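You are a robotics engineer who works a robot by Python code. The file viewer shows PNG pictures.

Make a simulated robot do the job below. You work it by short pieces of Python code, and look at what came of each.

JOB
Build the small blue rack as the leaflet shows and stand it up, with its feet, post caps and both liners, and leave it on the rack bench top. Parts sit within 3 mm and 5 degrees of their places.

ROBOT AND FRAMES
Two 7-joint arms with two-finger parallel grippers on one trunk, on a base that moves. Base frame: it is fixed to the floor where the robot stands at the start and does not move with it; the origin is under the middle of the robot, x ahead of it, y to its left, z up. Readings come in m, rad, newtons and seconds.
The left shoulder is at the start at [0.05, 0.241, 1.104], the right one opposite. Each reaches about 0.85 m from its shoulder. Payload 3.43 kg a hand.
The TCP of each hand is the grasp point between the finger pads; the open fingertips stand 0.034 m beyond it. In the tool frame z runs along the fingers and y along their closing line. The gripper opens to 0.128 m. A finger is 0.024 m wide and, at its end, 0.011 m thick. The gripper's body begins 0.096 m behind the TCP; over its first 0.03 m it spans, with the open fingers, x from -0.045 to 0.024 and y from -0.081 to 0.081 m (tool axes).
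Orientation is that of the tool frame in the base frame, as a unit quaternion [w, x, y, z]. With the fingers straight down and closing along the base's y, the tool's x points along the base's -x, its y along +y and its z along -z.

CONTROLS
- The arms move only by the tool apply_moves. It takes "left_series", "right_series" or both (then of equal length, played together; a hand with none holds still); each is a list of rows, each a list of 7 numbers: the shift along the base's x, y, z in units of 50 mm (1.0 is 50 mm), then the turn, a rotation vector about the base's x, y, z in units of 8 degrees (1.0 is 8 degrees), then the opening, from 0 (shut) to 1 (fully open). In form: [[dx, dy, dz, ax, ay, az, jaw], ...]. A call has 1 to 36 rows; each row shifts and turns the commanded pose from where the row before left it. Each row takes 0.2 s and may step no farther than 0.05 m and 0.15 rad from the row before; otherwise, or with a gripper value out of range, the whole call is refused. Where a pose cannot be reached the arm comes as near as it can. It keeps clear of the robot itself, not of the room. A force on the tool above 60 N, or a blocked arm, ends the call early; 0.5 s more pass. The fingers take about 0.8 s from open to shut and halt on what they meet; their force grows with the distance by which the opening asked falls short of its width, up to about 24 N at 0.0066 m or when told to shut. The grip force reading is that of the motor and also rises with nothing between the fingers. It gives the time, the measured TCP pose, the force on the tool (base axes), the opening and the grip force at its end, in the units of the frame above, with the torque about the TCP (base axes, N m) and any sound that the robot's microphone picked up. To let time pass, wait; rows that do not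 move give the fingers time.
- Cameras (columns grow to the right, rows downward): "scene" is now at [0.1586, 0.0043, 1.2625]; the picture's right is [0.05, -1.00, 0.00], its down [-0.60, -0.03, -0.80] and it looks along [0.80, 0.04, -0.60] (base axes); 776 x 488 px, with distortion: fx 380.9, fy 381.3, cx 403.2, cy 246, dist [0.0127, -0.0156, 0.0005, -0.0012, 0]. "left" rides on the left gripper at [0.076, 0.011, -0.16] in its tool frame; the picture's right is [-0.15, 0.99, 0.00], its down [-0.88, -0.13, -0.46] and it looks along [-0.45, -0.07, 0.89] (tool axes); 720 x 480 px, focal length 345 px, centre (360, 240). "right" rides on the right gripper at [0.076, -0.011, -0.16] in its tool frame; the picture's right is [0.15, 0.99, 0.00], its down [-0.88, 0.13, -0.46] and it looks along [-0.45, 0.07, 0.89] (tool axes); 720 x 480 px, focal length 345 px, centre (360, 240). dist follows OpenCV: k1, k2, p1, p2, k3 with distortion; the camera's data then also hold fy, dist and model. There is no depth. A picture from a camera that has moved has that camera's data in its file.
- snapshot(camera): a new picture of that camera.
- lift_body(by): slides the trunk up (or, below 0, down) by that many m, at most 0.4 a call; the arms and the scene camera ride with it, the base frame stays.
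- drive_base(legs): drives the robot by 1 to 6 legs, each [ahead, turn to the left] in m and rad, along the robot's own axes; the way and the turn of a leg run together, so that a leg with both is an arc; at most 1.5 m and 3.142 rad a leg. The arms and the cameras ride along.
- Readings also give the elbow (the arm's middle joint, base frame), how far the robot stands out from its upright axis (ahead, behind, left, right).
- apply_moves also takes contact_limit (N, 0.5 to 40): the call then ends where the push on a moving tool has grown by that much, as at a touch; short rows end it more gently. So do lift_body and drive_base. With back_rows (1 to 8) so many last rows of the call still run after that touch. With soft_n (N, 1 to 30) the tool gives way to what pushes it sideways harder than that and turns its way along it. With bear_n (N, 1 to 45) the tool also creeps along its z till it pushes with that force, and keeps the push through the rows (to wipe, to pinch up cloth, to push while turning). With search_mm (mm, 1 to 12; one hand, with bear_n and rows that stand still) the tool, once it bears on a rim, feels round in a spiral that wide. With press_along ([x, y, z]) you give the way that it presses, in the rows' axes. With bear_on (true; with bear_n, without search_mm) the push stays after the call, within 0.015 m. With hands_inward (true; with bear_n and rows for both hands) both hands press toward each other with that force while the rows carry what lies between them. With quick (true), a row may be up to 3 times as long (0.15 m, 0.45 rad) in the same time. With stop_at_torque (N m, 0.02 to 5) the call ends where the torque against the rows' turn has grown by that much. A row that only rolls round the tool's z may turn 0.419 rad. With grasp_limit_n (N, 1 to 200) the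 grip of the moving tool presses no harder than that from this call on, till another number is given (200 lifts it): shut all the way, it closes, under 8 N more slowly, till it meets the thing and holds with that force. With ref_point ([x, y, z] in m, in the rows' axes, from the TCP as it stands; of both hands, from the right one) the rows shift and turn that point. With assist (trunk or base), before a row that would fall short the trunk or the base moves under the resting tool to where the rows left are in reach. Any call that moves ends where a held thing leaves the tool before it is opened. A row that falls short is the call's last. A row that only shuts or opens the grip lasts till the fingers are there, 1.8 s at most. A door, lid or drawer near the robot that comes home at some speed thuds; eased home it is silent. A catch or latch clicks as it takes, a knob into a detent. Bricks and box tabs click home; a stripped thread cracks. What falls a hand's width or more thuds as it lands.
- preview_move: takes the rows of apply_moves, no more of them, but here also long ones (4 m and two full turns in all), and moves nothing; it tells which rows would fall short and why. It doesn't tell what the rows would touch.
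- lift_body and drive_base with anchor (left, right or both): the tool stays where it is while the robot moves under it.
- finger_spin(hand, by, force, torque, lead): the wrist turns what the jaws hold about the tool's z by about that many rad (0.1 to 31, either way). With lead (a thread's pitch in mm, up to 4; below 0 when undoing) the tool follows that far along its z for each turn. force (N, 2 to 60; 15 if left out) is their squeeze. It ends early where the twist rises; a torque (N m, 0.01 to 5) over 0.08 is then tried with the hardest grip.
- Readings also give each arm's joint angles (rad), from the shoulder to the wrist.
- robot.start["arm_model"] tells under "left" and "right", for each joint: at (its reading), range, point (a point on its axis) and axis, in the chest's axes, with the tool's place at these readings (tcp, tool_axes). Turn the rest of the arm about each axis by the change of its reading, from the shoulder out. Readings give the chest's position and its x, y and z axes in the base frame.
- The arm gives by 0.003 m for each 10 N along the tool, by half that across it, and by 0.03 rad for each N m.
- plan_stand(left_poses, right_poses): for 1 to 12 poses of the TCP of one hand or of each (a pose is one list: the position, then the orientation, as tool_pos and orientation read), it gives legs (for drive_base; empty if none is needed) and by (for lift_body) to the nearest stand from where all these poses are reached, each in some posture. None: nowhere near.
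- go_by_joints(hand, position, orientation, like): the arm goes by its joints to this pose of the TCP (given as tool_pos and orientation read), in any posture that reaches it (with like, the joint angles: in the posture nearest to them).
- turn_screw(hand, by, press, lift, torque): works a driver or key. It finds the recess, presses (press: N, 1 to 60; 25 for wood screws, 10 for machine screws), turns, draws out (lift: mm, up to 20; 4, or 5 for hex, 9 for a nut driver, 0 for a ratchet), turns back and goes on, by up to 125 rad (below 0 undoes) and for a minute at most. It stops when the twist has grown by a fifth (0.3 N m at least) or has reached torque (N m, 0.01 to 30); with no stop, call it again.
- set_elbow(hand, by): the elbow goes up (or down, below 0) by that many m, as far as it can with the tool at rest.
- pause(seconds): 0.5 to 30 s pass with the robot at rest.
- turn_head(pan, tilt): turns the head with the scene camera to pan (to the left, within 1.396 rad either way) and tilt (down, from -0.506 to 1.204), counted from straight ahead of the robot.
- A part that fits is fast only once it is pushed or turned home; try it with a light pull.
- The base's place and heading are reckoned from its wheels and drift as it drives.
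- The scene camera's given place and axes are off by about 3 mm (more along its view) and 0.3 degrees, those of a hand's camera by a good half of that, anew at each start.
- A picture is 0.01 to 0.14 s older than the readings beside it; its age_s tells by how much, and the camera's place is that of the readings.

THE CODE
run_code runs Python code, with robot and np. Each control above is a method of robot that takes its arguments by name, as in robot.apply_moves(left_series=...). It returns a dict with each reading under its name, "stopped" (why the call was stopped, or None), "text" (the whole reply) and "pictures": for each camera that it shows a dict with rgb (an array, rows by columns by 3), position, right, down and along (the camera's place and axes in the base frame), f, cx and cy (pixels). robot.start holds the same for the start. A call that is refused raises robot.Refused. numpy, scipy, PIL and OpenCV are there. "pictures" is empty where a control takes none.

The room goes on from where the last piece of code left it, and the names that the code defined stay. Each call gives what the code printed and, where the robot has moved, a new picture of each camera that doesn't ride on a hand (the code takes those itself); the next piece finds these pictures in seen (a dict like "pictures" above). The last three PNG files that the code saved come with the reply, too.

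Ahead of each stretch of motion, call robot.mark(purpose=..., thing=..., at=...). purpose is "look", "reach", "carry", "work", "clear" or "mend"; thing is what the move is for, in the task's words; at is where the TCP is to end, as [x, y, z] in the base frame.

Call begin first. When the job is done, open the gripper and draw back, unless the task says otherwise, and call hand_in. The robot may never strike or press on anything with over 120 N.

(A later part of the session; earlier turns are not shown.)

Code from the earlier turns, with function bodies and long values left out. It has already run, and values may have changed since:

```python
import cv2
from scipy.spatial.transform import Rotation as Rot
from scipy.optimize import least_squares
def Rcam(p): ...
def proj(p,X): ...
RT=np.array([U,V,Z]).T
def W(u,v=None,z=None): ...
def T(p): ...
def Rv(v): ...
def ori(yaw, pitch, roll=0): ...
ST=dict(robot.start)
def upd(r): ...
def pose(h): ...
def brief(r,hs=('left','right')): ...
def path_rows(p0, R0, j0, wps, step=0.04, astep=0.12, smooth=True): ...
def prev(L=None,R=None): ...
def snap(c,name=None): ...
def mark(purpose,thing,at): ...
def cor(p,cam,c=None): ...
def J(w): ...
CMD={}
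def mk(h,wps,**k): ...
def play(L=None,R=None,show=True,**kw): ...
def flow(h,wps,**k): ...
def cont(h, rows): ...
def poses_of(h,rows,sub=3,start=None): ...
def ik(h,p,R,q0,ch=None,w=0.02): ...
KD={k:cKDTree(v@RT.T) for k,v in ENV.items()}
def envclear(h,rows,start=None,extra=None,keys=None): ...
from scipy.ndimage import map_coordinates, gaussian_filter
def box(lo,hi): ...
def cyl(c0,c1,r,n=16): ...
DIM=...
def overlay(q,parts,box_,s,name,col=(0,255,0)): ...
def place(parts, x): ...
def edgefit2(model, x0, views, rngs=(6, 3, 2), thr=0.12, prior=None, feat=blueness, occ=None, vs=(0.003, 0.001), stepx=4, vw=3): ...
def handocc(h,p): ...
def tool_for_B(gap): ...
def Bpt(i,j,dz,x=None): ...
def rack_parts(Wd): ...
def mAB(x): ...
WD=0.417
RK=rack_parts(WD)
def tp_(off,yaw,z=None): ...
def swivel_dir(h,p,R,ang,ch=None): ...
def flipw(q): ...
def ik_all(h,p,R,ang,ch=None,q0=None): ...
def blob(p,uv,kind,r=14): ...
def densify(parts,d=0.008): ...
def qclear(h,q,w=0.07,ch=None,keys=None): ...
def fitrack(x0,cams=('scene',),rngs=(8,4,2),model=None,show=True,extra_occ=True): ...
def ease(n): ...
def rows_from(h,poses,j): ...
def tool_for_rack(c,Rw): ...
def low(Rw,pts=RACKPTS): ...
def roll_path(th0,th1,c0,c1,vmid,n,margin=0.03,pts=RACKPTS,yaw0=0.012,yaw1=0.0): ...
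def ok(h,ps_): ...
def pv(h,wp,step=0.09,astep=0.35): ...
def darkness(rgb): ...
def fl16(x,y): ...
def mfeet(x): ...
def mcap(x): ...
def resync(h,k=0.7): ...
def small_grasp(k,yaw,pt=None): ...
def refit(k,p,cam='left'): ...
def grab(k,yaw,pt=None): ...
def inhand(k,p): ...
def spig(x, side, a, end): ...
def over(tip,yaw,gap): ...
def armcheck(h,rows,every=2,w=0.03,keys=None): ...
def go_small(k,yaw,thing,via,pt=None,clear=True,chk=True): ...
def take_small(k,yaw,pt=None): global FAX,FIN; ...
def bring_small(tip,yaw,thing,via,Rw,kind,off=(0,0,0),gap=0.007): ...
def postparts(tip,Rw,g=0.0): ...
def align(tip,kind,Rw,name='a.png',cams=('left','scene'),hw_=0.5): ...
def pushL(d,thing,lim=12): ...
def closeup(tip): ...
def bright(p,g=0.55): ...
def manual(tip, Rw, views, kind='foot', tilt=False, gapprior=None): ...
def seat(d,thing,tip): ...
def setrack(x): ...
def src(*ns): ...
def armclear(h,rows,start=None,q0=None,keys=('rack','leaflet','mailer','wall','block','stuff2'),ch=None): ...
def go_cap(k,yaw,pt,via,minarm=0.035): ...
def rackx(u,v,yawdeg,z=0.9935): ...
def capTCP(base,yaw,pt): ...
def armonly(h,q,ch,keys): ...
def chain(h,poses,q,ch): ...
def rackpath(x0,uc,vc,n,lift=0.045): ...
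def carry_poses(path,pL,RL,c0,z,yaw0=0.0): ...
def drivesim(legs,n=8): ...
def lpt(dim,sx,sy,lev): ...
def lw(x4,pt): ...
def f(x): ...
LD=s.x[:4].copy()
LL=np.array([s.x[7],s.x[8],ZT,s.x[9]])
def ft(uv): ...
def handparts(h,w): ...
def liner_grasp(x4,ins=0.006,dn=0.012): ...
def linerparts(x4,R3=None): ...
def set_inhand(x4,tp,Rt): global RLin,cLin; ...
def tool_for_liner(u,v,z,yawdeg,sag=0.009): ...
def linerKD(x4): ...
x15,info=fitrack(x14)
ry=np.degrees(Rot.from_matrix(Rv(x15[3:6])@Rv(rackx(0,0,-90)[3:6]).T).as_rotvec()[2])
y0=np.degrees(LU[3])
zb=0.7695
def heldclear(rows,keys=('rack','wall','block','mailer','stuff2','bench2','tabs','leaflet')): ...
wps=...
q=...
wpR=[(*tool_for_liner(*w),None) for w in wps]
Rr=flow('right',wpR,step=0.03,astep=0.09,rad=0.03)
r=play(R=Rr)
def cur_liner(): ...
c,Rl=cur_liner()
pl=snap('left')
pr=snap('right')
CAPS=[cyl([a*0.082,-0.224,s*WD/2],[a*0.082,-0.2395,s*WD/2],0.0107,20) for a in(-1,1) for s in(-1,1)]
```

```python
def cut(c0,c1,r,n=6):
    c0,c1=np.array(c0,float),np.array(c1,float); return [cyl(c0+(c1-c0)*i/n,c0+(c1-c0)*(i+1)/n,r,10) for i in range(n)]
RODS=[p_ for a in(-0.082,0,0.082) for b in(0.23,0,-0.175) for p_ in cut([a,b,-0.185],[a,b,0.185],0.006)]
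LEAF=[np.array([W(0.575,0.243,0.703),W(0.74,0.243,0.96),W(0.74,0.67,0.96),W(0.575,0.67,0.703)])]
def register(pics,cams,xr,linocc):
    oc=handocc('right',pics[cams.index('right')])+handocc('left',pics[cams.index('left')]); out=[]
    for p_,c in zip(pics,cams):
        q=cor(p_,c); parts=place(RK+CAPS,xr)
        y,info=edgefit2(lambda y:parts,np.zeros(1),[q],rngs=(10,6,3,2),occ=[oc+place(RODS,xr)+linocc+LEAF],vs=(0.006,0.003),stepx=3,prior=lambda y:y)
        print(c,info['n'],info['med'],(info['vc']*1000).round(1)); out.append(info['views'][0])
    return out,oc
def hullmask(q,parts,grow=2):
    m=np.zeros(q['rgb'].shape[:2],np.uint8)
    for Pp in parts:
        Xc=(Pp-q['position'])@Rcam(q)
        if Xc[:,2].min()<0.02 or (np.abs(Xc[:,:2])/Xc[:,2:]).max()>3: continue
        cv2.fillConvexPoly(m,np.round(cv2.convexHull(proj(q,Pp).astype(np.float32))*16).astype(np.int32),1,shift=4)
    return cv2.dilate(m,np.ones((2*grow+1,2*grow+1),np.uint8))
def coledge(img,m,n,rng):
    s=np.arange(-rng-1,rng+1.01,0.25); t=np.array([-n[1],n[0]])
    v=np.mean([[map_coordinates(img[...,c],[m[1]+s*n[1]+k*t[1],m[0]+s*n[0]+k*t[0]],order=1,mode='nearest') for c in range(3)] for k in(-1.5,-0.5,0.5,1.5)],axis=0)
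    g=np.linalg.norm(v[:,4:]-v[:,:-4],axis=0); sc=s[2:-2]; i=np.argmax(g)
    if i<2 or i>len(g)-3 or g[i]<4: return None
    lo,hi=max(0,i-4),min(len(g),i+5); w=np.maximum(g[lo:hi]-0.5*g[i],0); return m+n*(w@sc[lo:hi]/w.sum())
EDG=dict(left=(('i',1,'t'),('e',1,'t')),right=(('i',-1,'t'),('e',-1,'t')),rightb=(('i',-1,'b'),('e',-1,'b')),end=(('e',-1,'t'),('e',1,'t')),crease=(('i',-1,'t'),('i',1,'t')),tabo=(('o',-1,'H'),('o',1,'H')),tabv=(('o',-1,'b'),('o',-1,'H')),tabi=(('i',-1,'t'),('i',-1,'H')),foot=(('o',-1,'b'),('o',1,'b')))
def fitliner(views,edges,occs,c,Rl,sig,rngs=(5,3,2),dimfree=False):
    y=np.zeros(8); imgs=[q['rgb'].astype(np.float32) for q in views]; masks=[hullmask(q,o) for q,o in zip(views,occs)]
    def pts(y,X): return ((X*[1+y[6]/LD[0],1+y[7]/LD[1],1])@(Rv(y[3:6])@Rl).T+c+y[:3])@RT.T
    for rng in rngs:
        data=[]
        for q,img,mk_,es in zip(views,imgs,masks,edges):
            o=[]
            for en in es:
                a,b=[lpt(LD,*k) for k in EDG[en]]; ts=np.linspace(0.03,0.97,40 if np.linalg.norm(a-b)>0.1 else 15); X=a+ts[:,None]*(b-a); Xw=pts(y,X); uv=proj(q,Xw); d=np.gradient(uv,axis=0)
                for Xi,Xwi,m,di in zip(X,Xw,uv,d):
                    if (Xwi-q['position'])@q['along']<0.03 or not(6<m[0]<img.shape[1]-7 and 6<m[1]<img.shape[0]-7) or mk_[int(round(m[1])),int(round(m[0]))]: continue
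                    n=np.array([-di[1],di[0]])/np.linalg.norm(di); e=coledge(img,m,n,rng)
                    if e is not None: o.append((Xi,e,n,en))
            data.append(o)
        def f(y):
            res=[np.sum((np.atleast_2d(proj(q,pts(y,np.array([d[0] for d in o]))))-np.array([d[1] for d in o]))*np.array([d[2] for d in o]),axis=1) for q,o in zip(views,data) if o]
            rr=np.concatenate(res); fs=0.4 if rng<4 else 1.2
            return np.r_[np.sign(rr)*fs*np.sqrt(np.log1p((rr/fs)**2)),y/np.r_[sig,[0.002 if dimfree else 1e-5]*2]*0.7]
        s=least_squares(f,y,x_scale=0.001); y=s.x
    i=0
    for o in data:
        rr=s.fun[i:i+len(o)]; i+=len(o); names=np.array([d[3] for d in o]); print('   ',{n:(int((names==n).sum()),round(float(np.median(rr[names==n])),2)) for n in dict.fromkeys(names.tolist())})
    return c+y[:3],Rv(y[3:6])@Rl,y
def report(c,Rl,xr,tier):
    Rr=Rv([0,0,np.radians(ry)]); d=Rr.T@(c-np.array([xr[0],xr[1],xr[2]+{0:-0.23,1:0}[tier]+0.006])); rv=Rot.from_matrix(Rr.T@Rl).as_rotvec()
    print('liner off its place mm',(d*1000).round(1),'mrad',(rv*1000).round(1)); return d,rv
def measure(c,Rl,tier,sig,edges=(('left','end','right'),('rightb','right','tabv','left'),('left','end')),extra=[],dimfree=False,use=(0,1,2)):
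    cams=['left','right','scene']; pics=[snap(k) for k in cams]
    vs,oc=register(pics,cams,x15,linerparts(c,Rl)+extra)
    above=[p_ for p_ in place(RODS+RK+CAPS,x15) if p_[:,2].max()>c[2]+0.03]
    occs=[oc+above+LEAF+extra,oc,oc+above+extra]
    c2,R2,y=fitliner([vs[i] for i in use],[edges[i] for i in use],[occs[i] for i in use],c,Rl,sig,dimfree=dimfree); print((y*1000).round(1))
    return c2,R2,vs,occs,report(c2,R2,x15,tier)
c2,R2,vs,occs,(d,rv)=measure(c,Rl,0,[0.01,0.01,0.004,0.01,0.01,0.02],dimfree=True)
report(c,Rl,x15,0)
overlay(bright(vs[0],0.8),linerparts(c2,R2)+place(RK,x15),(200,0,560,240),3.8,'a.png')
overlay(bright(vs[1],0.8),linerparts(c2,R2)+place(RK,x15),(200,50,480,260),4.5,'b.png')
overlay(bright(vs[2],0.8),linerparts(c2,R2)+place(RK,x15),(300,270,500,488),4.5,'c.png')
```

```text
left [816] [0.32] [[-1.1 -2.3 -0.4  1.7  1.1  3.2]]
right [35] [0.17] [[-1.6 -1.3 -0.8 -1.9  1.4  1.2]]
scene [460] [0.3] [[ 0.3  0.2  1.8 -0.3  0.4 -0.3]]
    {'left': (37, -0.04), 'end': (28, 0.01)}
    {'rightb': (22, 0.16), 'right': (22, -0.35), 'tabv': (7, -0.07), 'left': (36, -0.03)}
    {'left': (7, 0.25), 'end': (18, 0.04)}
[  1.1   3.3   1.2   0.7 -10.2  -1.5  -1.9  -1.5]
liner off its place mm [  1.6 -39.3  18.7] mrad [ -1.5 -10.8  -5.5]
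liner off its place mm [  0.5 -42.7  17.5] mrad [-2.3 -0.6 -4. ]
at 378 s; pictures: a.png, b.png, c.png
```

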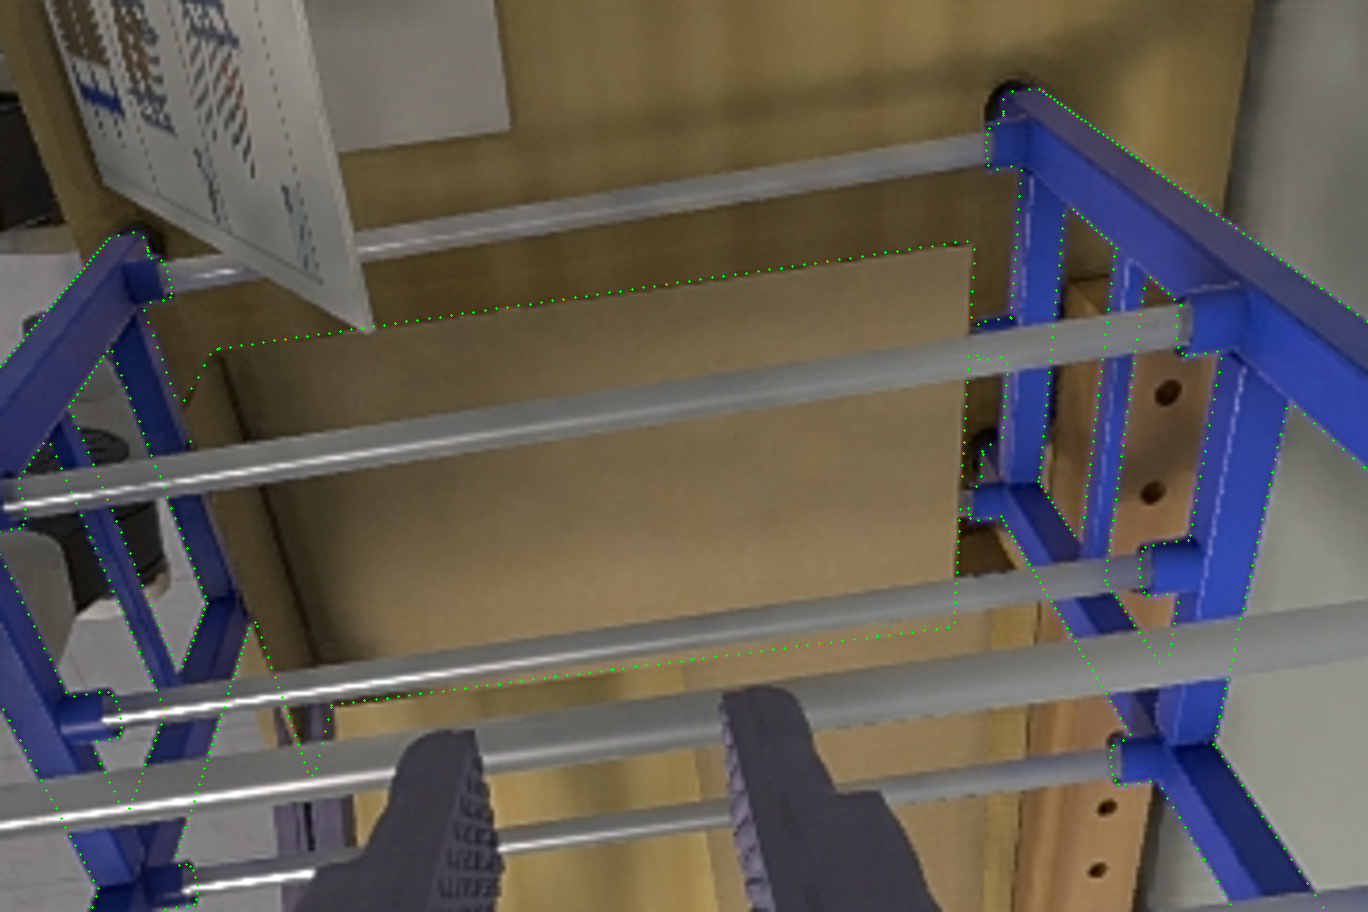

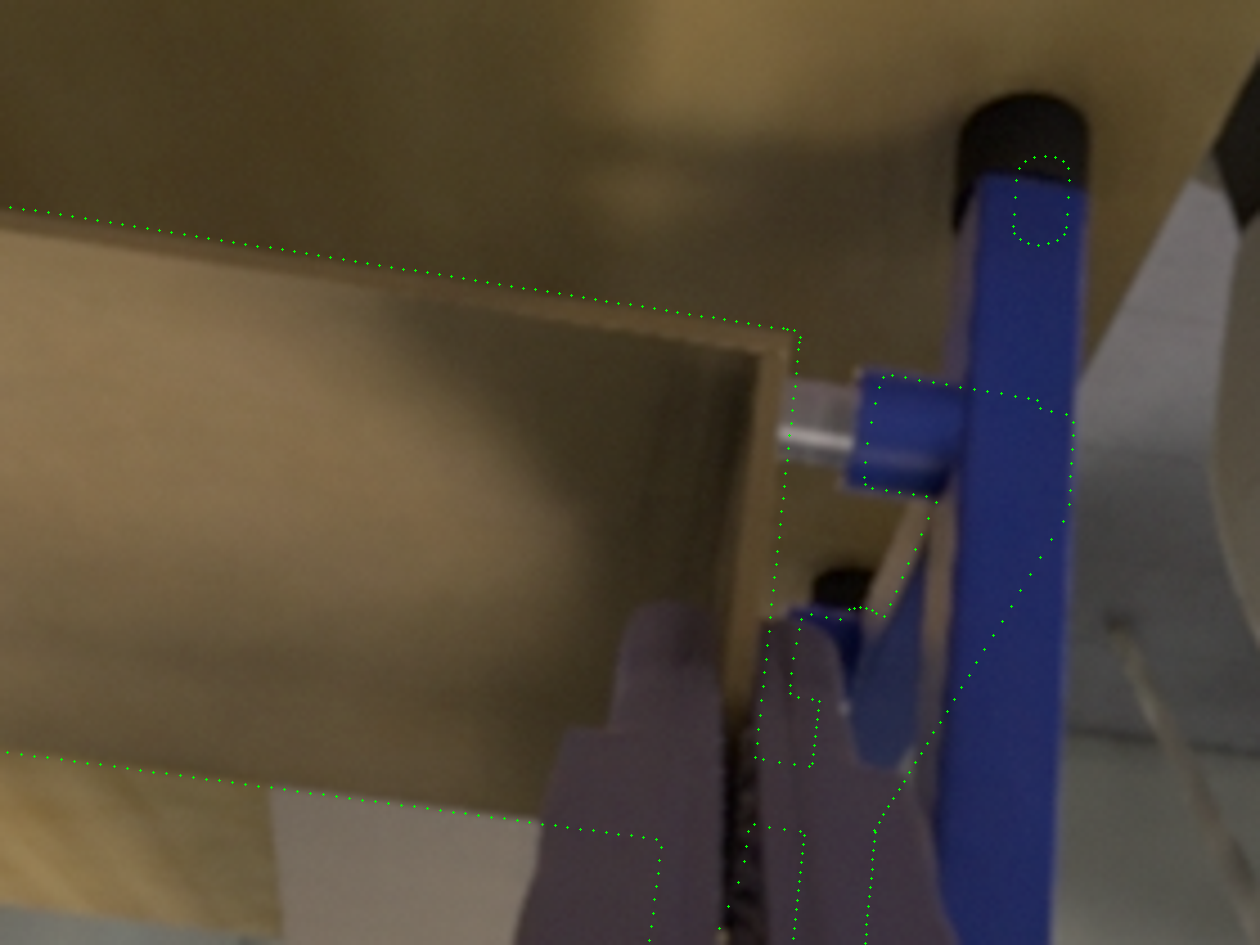

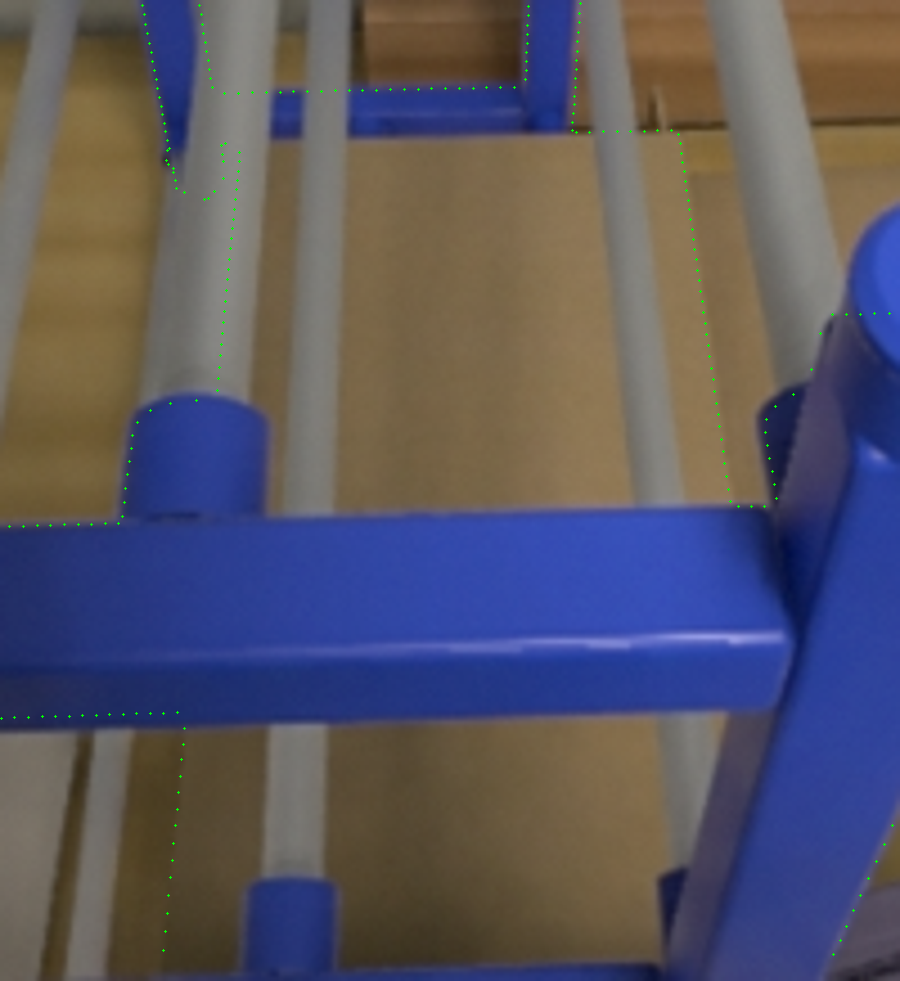

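```python
RK2=[]
for Pp in RK:
    lo,hi=Pp.min(0),Pp.max(0); ax=np.argmax(hi-lo)
    if len(Pp)==8 and hi[ax]-lo[ax]>0.1:
        n=int(np.ceil((hi[ax]-lo[ax])/0.06))
        for i in range(n):
            a,b=lo.copy(),hi.copy(); a[ax]=lo[ax]+(hi[ax]-lo[ax])*i/n-0.001*(i>0); b[ax]=lo[ax]+(hi[ax]-lo[ax])*(i+1)/n+0.001*(i<n-1); RK2.append(box(a,b))
    elif np.abs(Pp[:,1]-0.279).max()<0.0075 or np.abs(Pp[:,1]+0.229).max()<0.0075: pass
    else: RK2.append(Pp)
print(len(RK2),[ (Pp.min(0).round(4),Pp.max(0).round(4)) for Pp in RK[:8]])
def register(pics,cams,xr,linocc):
    oc=handocc('right',pics[cams.index('right')])+handocc('left',pics[cams.index('left')]); out=[]
    for p_,c in zip(pics,cams):
        q=cor(p_,c); parts=place(RK2+CAPS,xr)
        y,info=edgefit2(lambda y:parts,np.zeros(1),[q],rngs=(10,6,3,2),occ=[oc+place(RODS,xr)+linocc+LEAF],vs=(0.008,0.002 if c=='right' else 0.003),stepx=3,prior=lambda y:y)
        print(c,info['n'],info['med'],(info['vc']*1000).round(1)); out.append(info['views'][0])
    return out,oc
c2,R2,vs,occs,(d,rv)=measure(c,Rl,0,[0.01,0.01,0.004,0.005,0.005,0.02],dimfree=True)
overlay(bright(vs[1],0.8),linerparts(c2,R2)+place(RK2,x15),(200,50,480,260),4.5,'b.png')
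```

```text
78 [(array([-0.0924, -0.2239, -0.216 ]), array([-0.0715,  0.2739, -0.201 ])), (array([-0.0864,  0.2739, -0.2129]), array([-0.0775,  0.2844, -0.2041])), (array([-0.0864, -0.2344, -0.2129]), array([-0.0775, -0.2239, -0.2041])), (array([ 0.0715, -0.2239, -0.216 ]), array([ 0.0924,  0.2739, -0.201 ])), (array([ 0.0775,  0.2739, -0.2129]), array([ 0.0864,  0.2844, -0.2041])), (array([ 0.0775, -0.2344, -0.2129]), array([ 0.0864, -0.2239, -0.2041])), (array([-0.082 ,  0.2213, -0.216 ]), array([ 0.082 ,  0.2387, -0.201 ])), (array([-0.0904,  0.2216, -0.2085]), array([-0.0735,  0.2384, -0.1847]))]
left [802] [0.33] [[-1.2 -2.1 -0.3  1.6  1.1  3.2]]
right [97] [0.19] [[-5.2 -3.   3.6  0.7  1.2  0. ]]
scene [477] [0.29] [[ 0.4 -0.   1.8 -0.3  0.4 -0.2]]
    {'left': (38, -0.02), 'end': (27, 0.04), 'right': (1, -0.08)}
    {'rightb': (22, 0.14), 'right': (22, -0.42), 'tabv': (7, 0.01), 'left': (35, -0.03)}
    {'left': (7, 0.15), 'end': (18, -0.07)}
[ 0.1  2.4  1.3 -0.4 -5.8 -3.3  0.7  0.4]
liner off its place mm [  0.6 -40.3  18.8] mrad [-2.7 -6.4 -7.3]
at 378 s; pictures: b.png
```

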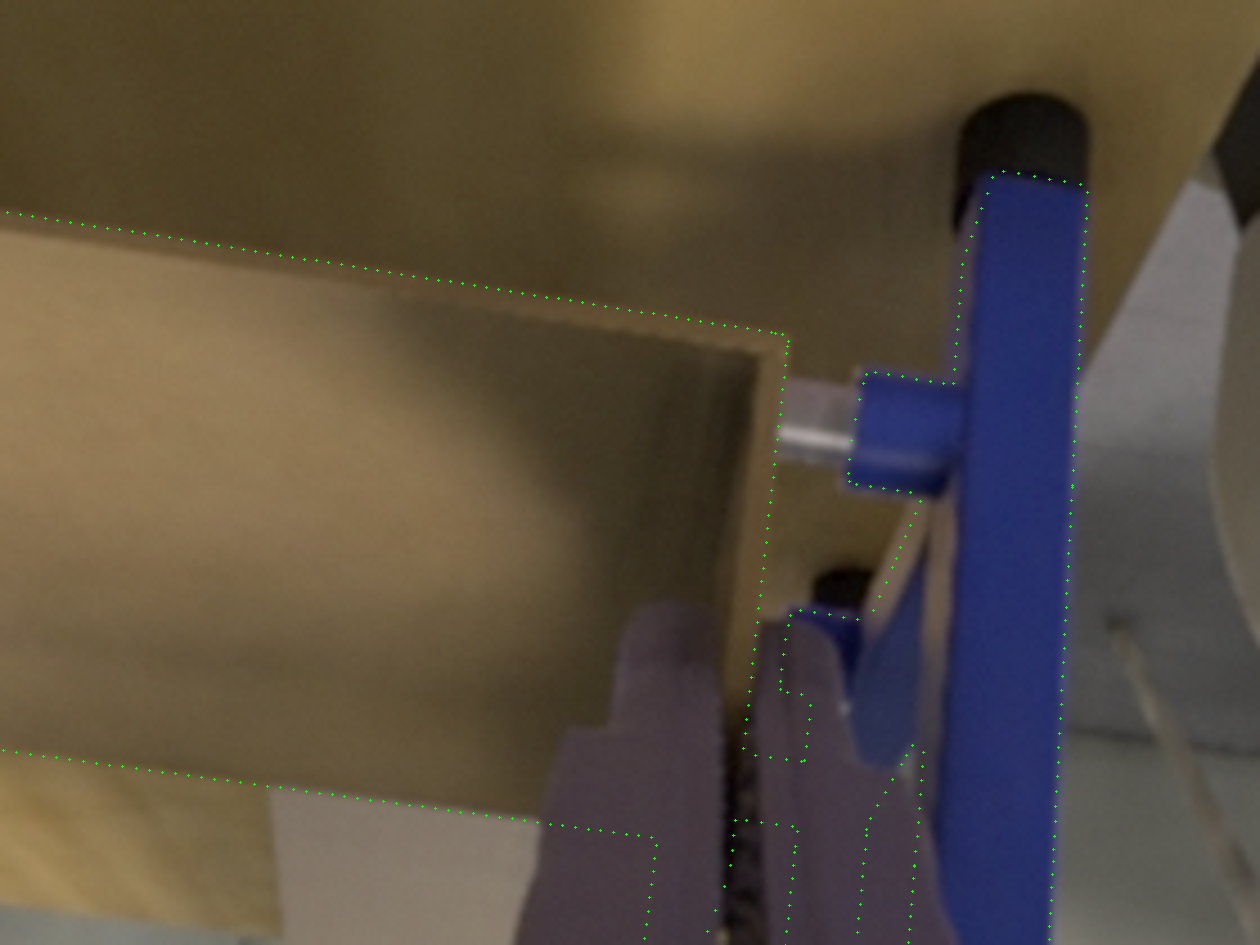

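```python
LD[0]=0.339; LD[1]=0.1885
def shift_liner(c,Rl,d,rv,goal,kr=(1,1,1)):
    # tool pose that takes the measured liner to its place (+goal, in the rack's axes)
    Rr=Rv([0,0,np.radians(ry)]); dR=Rv(Rr@(-np.array(kr)*rv)); c1=c+Rr@(np.array(goal)-d)
    p_,R_=pose('right'); dRw=RT@dR@RT.T
    return W(c1)+dRw@(p_-W(c)),dRw@R_,c1,dR@Rl
p1,R1,c3,R3=shift_liner(c2,R2,d,rv,[0,0,0.003],kr=(1,0.6,1))
e=pose('right')[0]-CMD['right'][0]; print(T(e))
Rr=flow('right',[(p1+[0,0,0.008]+W(0,-0.004,0),R1,None),(p1,R1,None)],step=0.012,rad=0.004)
print(envclear('right',Rr,keys=('rack',)))
r=play(R=Rr)
c2,R2,vs,occs,(d,rv)=measure(c3,R3,0,[0.01,0.01,0.003,0.005,0.005,0.02])
overlay(bright(vs[0],0.8),linerparts(c2,R2)+place(RK2,x15),(200,0,560,240),3.8,'a.png')
overlay(bright(vs[1],0.8),linerparts(c2,R2)+place(RK2,x15),(200,50,480,260),4.5,'b.png')
```

```text
[-0.0004 -0.0019 -0.0008]
{'rack': (0.011, 'fing')}
t 379.5 stopped: None
  right T [0.6179 0.0412 0.8287] z [ 0.0169  0.7046 -0.7094] y [-0.9998  0.0156 -0.0082] F [ 0.6 -0.8 -0.6] M [-0.04  0.07  0.02] w 0.0025 gf 23.8 
     elbow [ 0.488  -0.3747  1.1091] q [1.133, 0.782, -1.847, 2.032, 1.539, -0.536, -0.764]
  > right joints allow a turn about the tool's z of: [4.712, -2.094]
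   read-cmd mm [-0.3 -3.3  0.2] mrad [-2.8 -3.8 -7.3]
left [795] [0.31] [[-0.7 -2.2 -0.6  1.8  1.1  3.2]]
right [114] [0.23] [[-2.9  3.5  4.4  0.9  1.   0.6]]
scene [477] [0.31] [[ 0.1  0.1  1.2 -0.2  0.2 -0.3]]
    {'left': (36, 0.2), 'end': (33, 0.01), 'right': (39, -0.22)}
    {'rightb': (10, -0.68), 'right': (22, 0.01), 'tabv': (5, 0.17), 'left': (35, -0.01)}
    {'left': (13, 0.6), 'end': (16, 0.01)}
[ 0.1 -3.5 -0.4 -4.4 -3.9 -4.2  0.   0. ]
liner off its place mm [ 0.2 -3.5  2.6] mrad [-4.3 -6.6 -4.2]
at 379 s; pictures: scene, a.png, b.png
```

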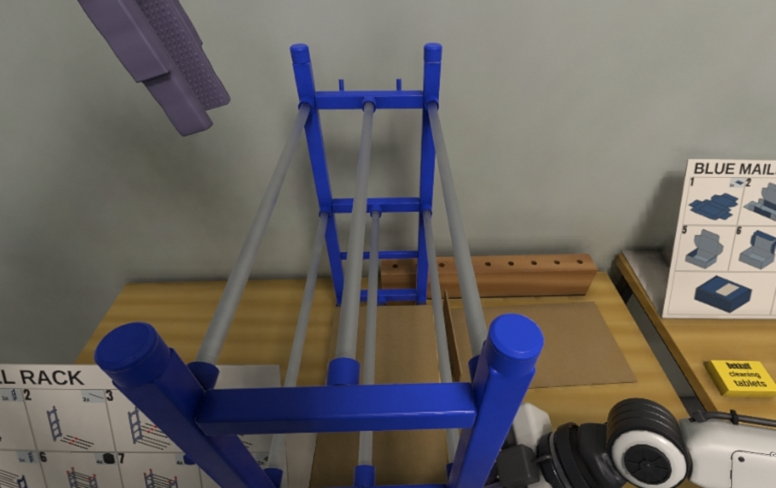

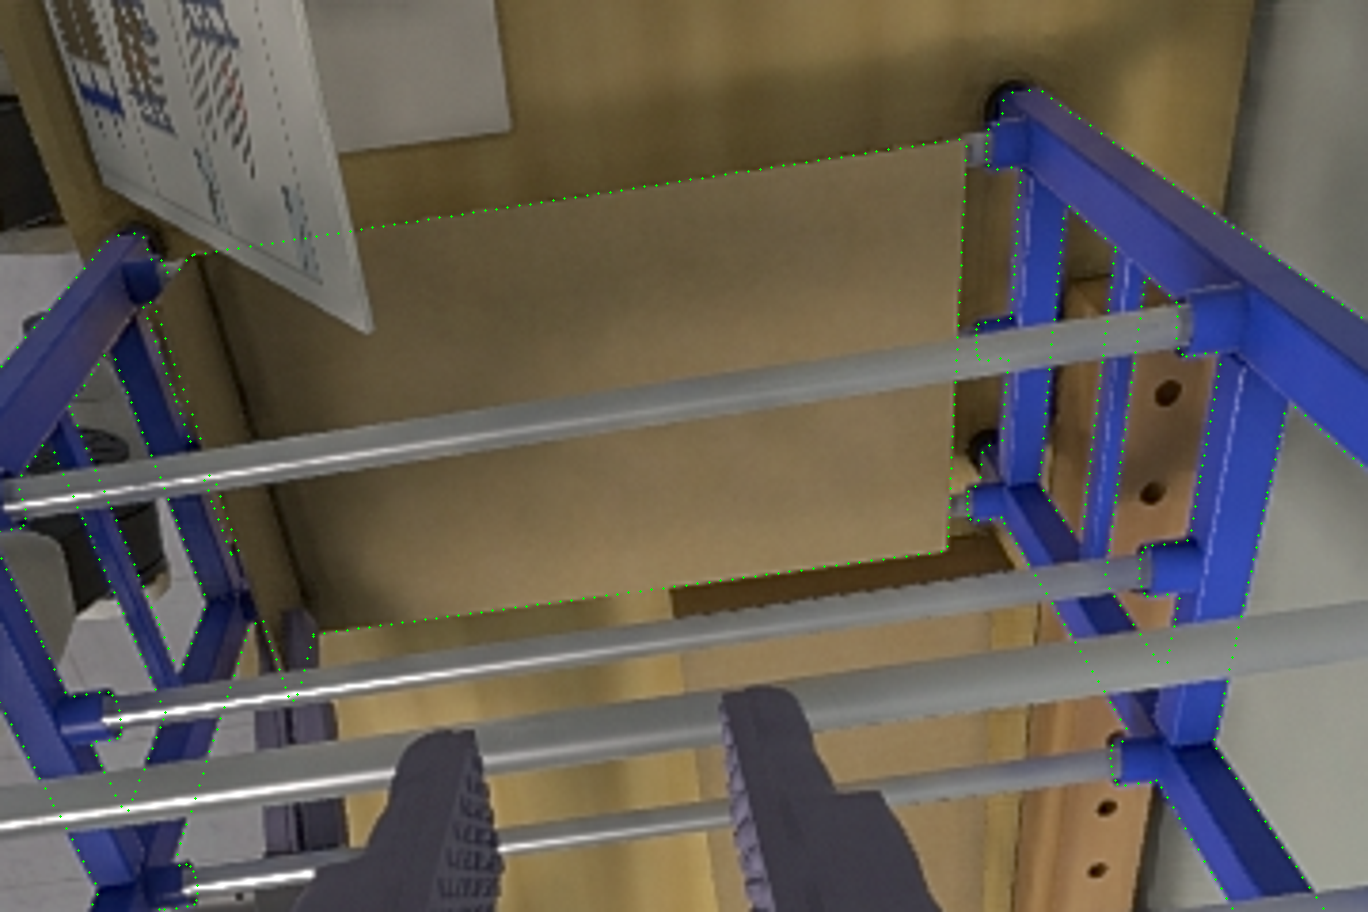

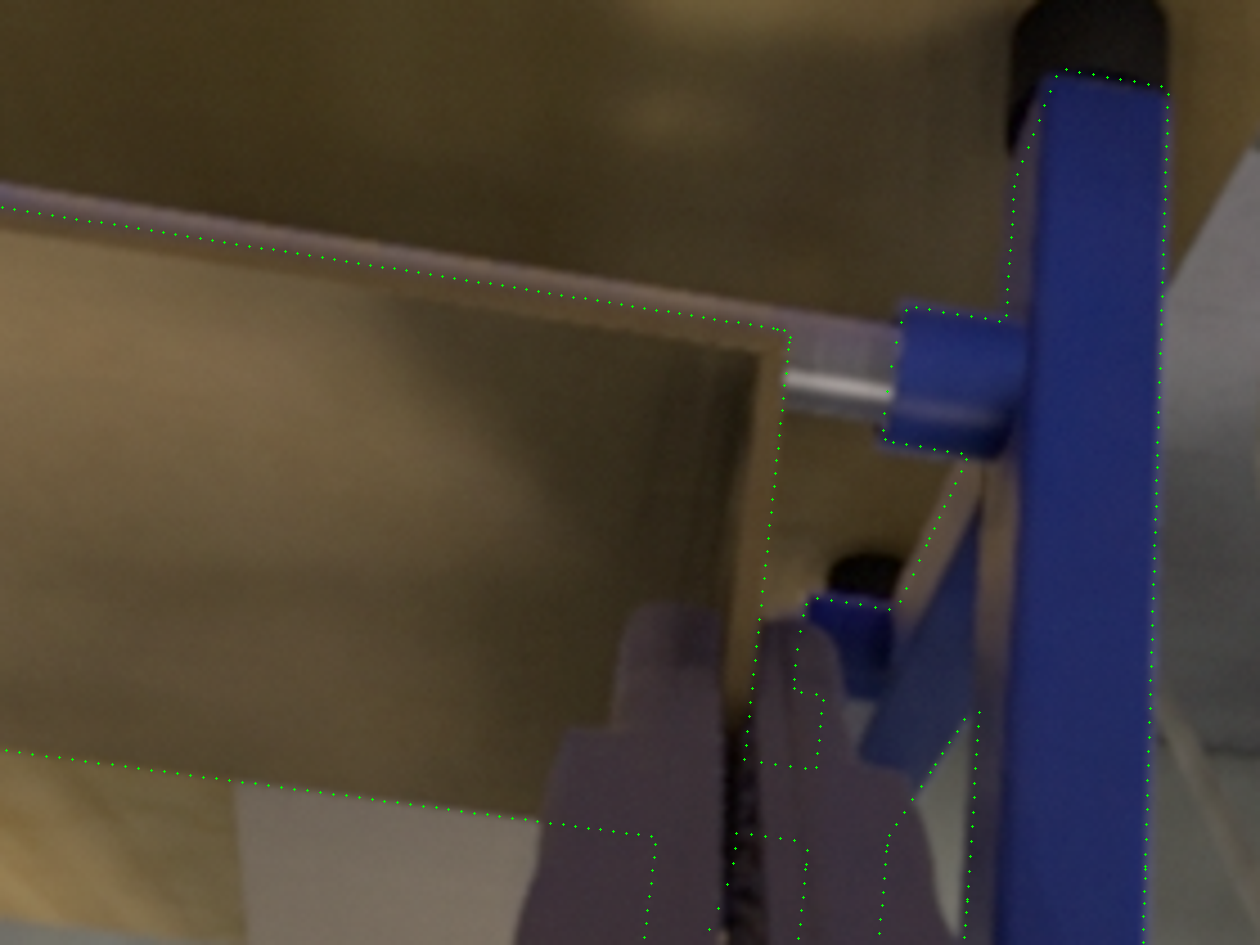

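```python
p0,R0=CMD['right']
r=play(R=mk('right',[(p0+W(0,0.003,-0.0005),None,None),(p0+W(0,0.003,-0.0022),None,None)])+[[0,0,0,0,0,0,0]])
print(ST.get('right_mean force'))
c2,R2,vs,occs,(d,rv)=measure(c2+[0,0.003,-0.002],R2,0,[0.01,0.01,0.002,0.005,0.005,0.02])
overlay(bright(vs[0],0.8),linerparts(c2,R2)+place(RK2,x15),(200,0,560,240),3.8,'a.png')
overlay(bright(vs[1],0.8),linerparts(c2,R2)+place(RK2,x15),(200,50,480,260),4.5,'b.png')
```

```text
t 380.2 stopped: None
  right T [0.618  0.0458 0.827 ] z [ 0.013   0.7087 -0.7053] y [-0.9999  0.0107 -0.0076] F [1.  0.4 2.6] M [ 0.16  0.06 -0.04] w 0.0025 gf 23.2 
     elbow [ 0.494  -0.3701  1.1119] q [1.127, 0.77, -1.845, 2.019, 1.555, -0.536, -0.782]
  > right joints allow a turn about the tool's z of: [3.665, -2.094]
   read-cmd mm [-0.2 -1.8  0.7] mrad [ 3.1 -3.3 -2.3]
[-0.08, 0.24, -0.56]
left [795] [0.32] [[-0.8 -2.2 -0.4  1.7  1.3  3.2]]
right [119] [0.23] [[-3.5  1.4  2.5  0.6  1.2  0.7]]
scene [476] [0.29] [[ 0.2  0.   1.3 -0.1  0.3 -0.5]]
    {'left': (35, 0.12), 'end': (31, -0.1), 'right': (38, -0.22)}
    {'rightb': (17, -0.36), 'right': (21, -0.03), 'tabv': (6, 0.42), 'left': (34, 0.07)}
    {'left': (19, 0.47), 'end': (16, -0.02)}
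[-0.4  1.2  0.3  2.  -0.2  4.9  0.   0. ]
liner off its place mm [-0.2  0.8  1. ] mrad [-2.3 -6.7  0.7]
at 380 s; pictures: scene, a.png, b.png
```

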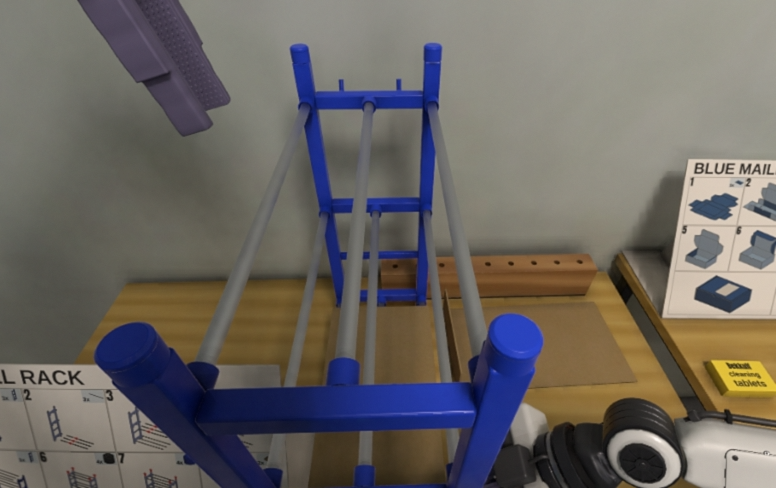

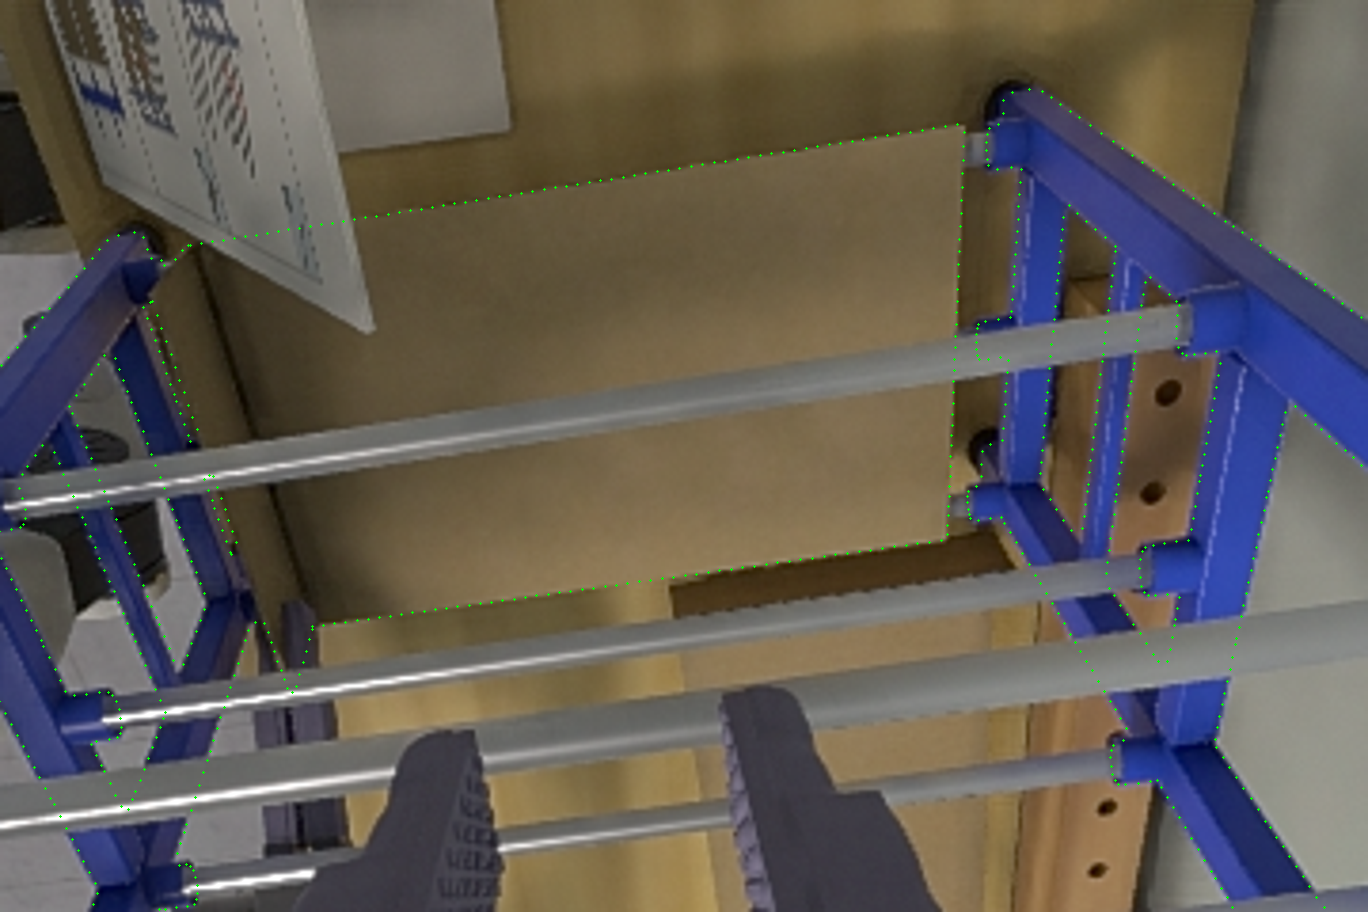

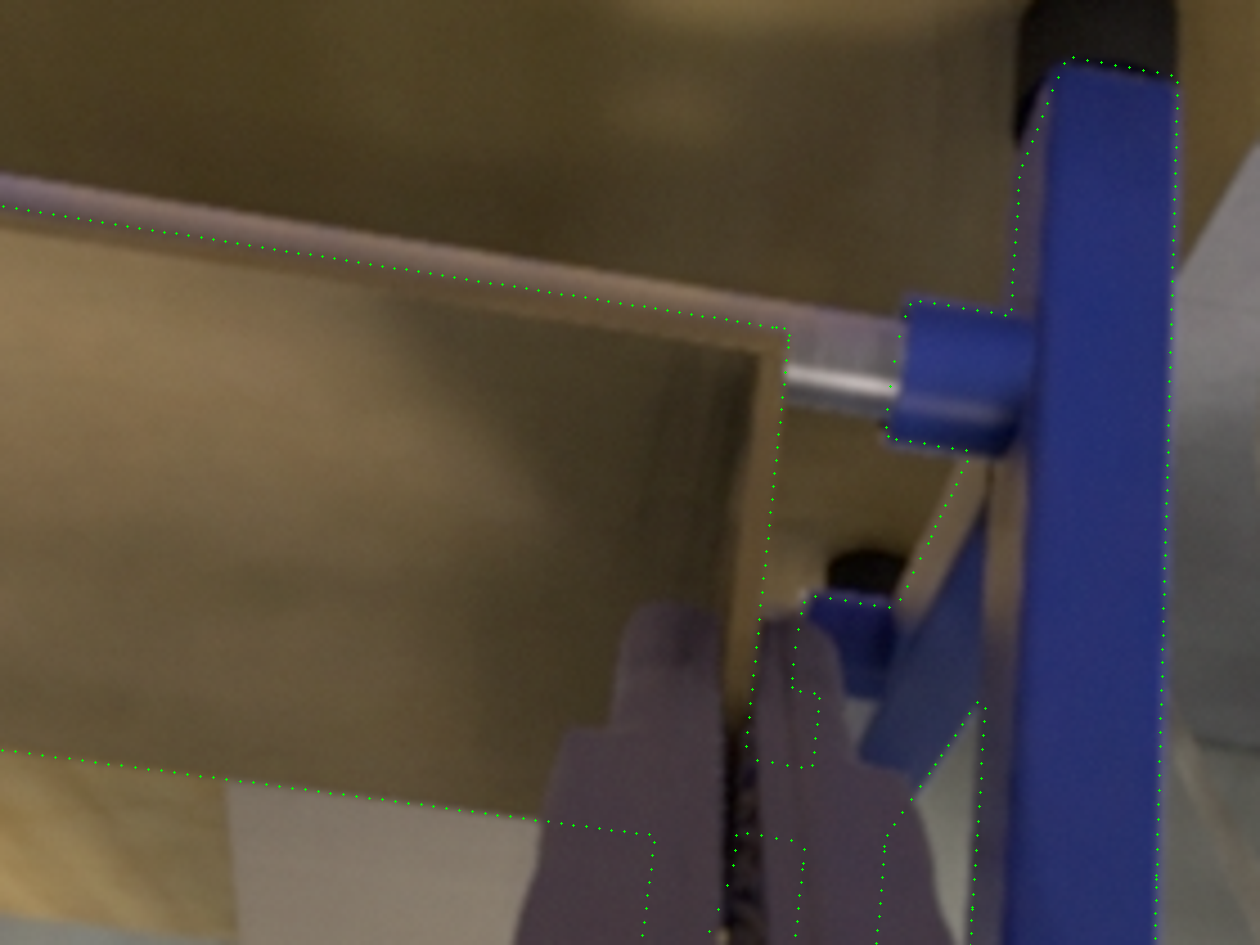

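```python
p0,R0=CMD['right']; resync('right',0.5); p0,R0=CMD['right']
mark("clear","liner",p0-0.06*R0[:,2])
r=play(R=mk('right',[(None,None,J(0.012)),(None,None,None),(p0-0.06*R0[:,2],None,None,0.015)]))
cB,RB,vs,occs,(d,rv)=measure(c2-[0,0,0.001],Rv([0,0,np.radians(ry)]),0,[0.01,0.01,0.0007,0.002,0.002,0.02])
overlay(bright(vs[0],0.8),linerparts(cB,RB)+place(RK2,x15),(200,0,560,240),3.8,'a.png')
overlay(bright(vs[1],0.8),linerparts(cB,RB)+place(RK2,x15),(200,50,480,260),4.5,'b.png')
```

```text
t 382.1 stopped: None
  right T [0.6167 0.0025 0.8699] z [ 0.0124  0.7091 -0.705 ] y [-0.9999  0.0093 -0.0082] F [-0.2  1.8  0.4] M [-0.02  0.01 -0.01] w 0.0125 gf 0.1 
     elbow [ 0.4598 -0.3983  1.1419] q [1.201, 0.935, -1.803, 2.105, 1.724, -0.623, -0.925]
  > right joints allow a turn about the tool's z of: [4.712, -2.094]
   read-cmd mm [-0.7 -1.7  0.9] mrad [ 2.  -2.2  0.2]
left [803] [0.33] [[-1.  -1.9 -0.2  1.5  1.3  3.3]]
right [112] [0.21] [[-3.4 -2.2  3.9  0.9  0.8  0.2]]
scene [498] [0.29] [[ 0.4  0.1  1.6  0.   0.4 -0.4]]
    {'left': (36, 0.11), 'end': (34, 0.09), 'right': (37, -0.26)}
    {'rightb': (22, -0.56), 'right': (24, 0.04), 'tabv': (14, -0.01), 'left': (32, 0.02)}
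    {'left': (20, 0.45), 'end': (15, -0.24)}
[ 0.1 -0.1 -0.1  0.6  0.6  0.7  0.   0. ]
liner off its place mm [-0.1  0.6 -0.1] mrad [0.6 0.6 0.7]
at 382 s; pictures: scene, a.png, b.png
```

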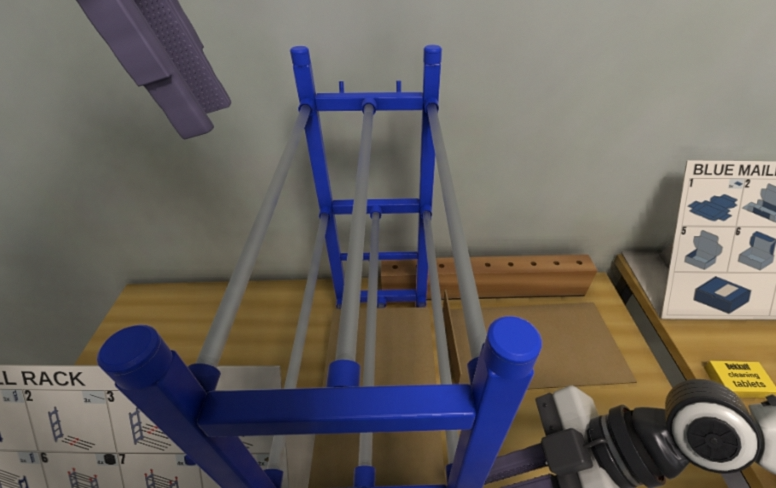

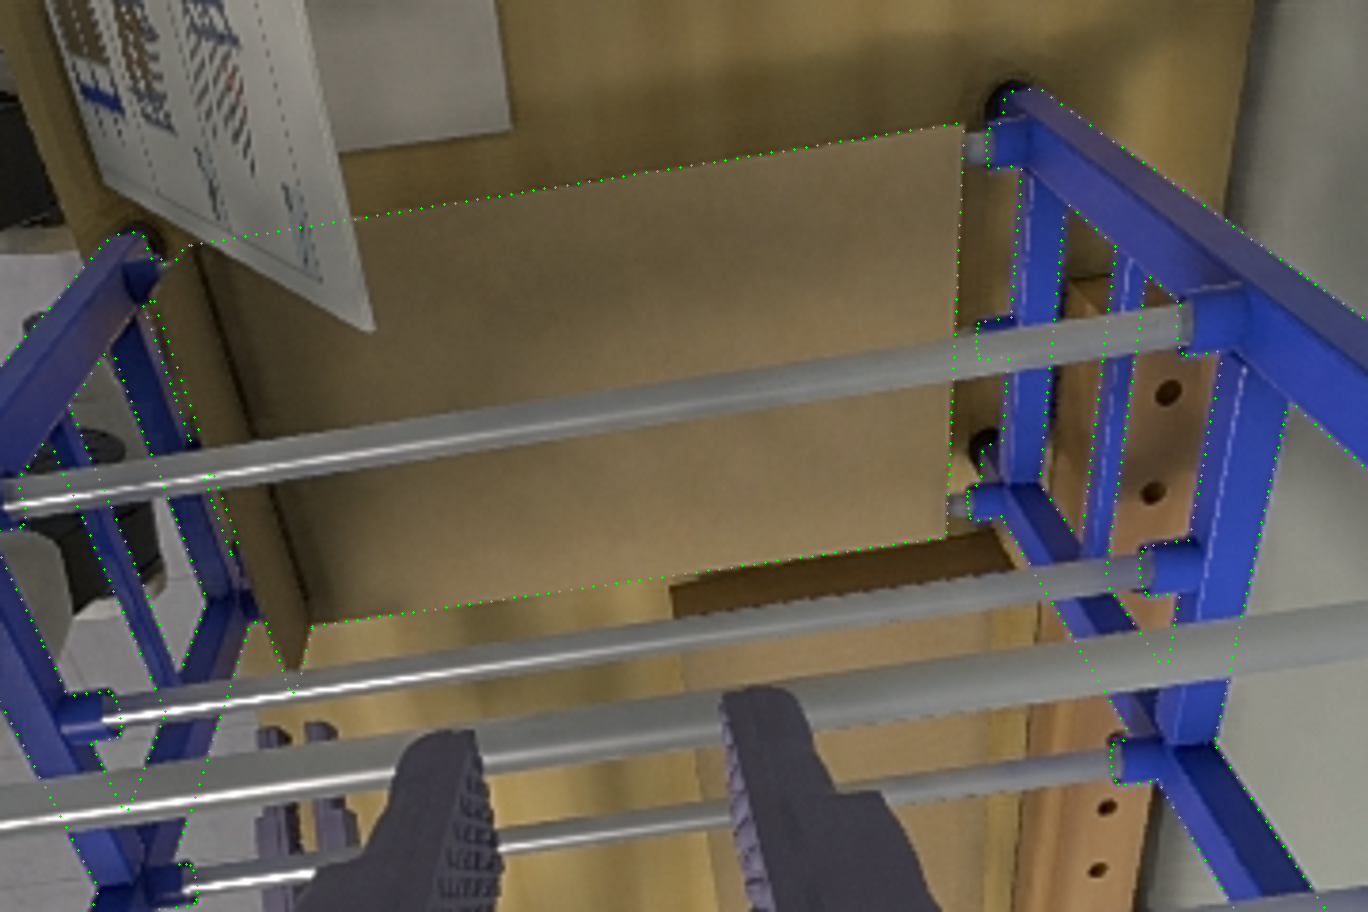

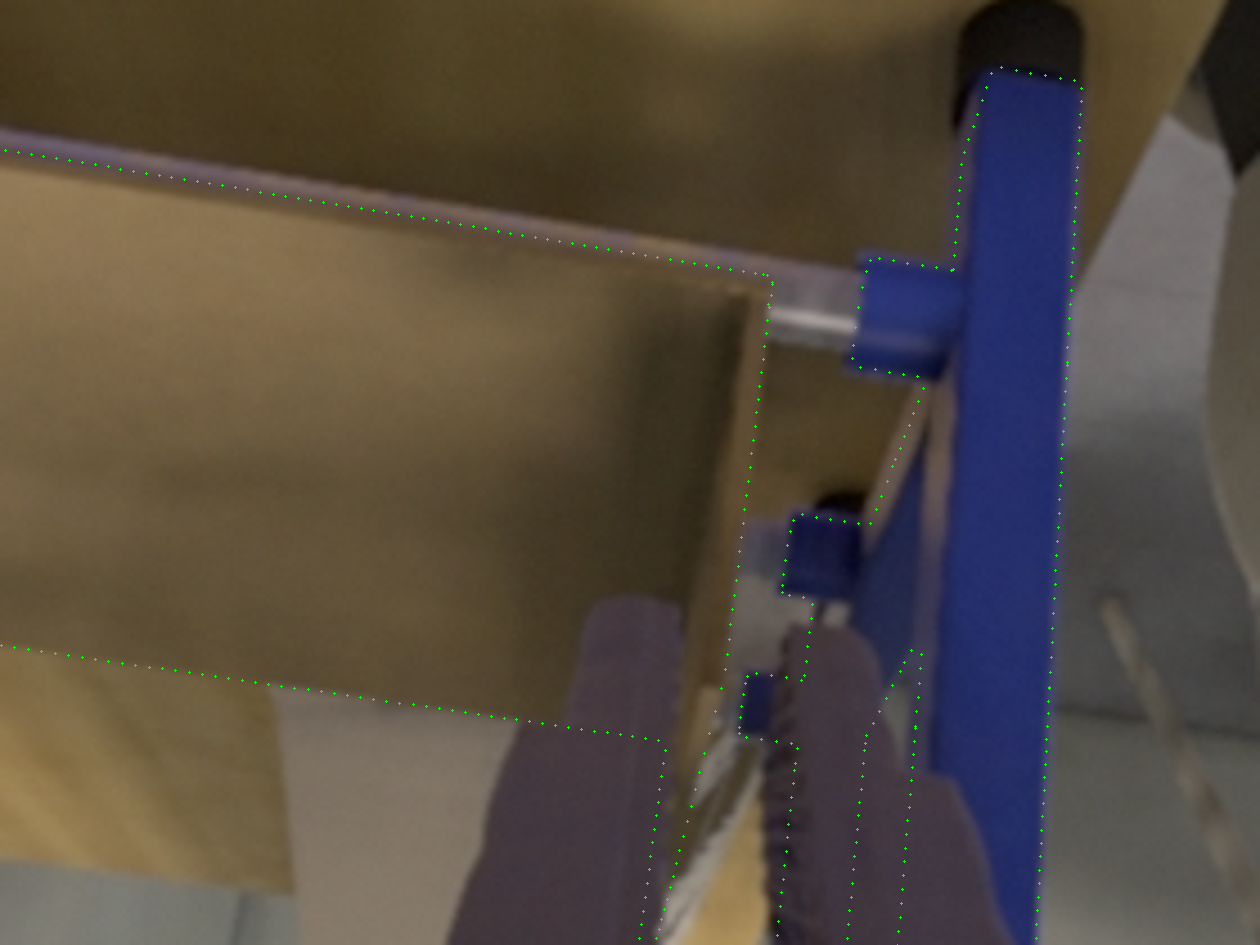

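```python
LB=np.array([*cB,np.radians(ry)]); KD['liner1']=linerKD(LB)
g,Rg=liner_grasp(LL,ins=0.008,dn=0.012); print(T(g))
hov=g+W(0.0,-0.012,0.05)
wpR=[(W(0.635,-0.06,0.875),ori(78,45),None),(W(0.72,-0.10,0.85),ori(35,45),None),(W(0.805,-0.06,0.818),Rg,J(0.034)),(hov,Rg,None)]
Rr=flow('right',wpR,rad=0.03); print(len(Rr))
K=('rack','liner1','tabs','block','stuff2','bench2')
print(envclear('right',Rr,keys=K),armclear('right',Rr,keys=('rack','liner1','stuff2','bench2')))
st=cont('right',Rr); R2_=path_rows(*st,[(g+W(0,-0.009,0.03),None,None,0.01),(g,None,J(0.012),0.01)])
print(envclear('right',R2_,start=st,keys=K),armclear('right',Rr+R2_,keys=('rack','liner1'))); prev(R=Rr+R2_)
for n,Pp in handparts('right',0.012).items(): print(n,[round(float(KD[k].query(Pp@Rg.T+x)[0].min()),3) for k in('rack','liner1') for x in(hov,g)])
```

```text
[ 0.8182 -0.0067  0.7591]
14
{'rack': (0.019, 'wrist'), 'liner1': (0.028, 'fing'), 'tabs': (0.007, 'fing'), 'table': (0.074, 'fing')} ({'rack': (0.03, 'fore', 13), 'liner1': (0.115, 'fore', 13)}, np.float64(0.0), array([ 0.64,  0.41, -1.29,  1.79,  0.03, -1.19,  1.12]))
{'tabs': (0.004, 'fing'), 'rack': (0.016, 'wrist'), 'liner1': (0.021, 'fing'), 'table': (0.024, 'fing')} ({'rack': (0.03, 'fore', 13), 'liner1': (0.067, 'fore', 20)}, np.float64(0.0), array([ 0.58,  0.35, -1.33,  1.64, -0.06, -1.08,  1.17]))
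21 rows: every row is in reach
fing [0.047, 0.028, 0.039, 0.022]
body [0.035, 0.039, 0.086, 0.036]
wrist [0.019, 0.019, 0.086, 0.049]
cam [0.056, 0.045, 0.052, 0.038]
at 382 s; pictures: scene
```

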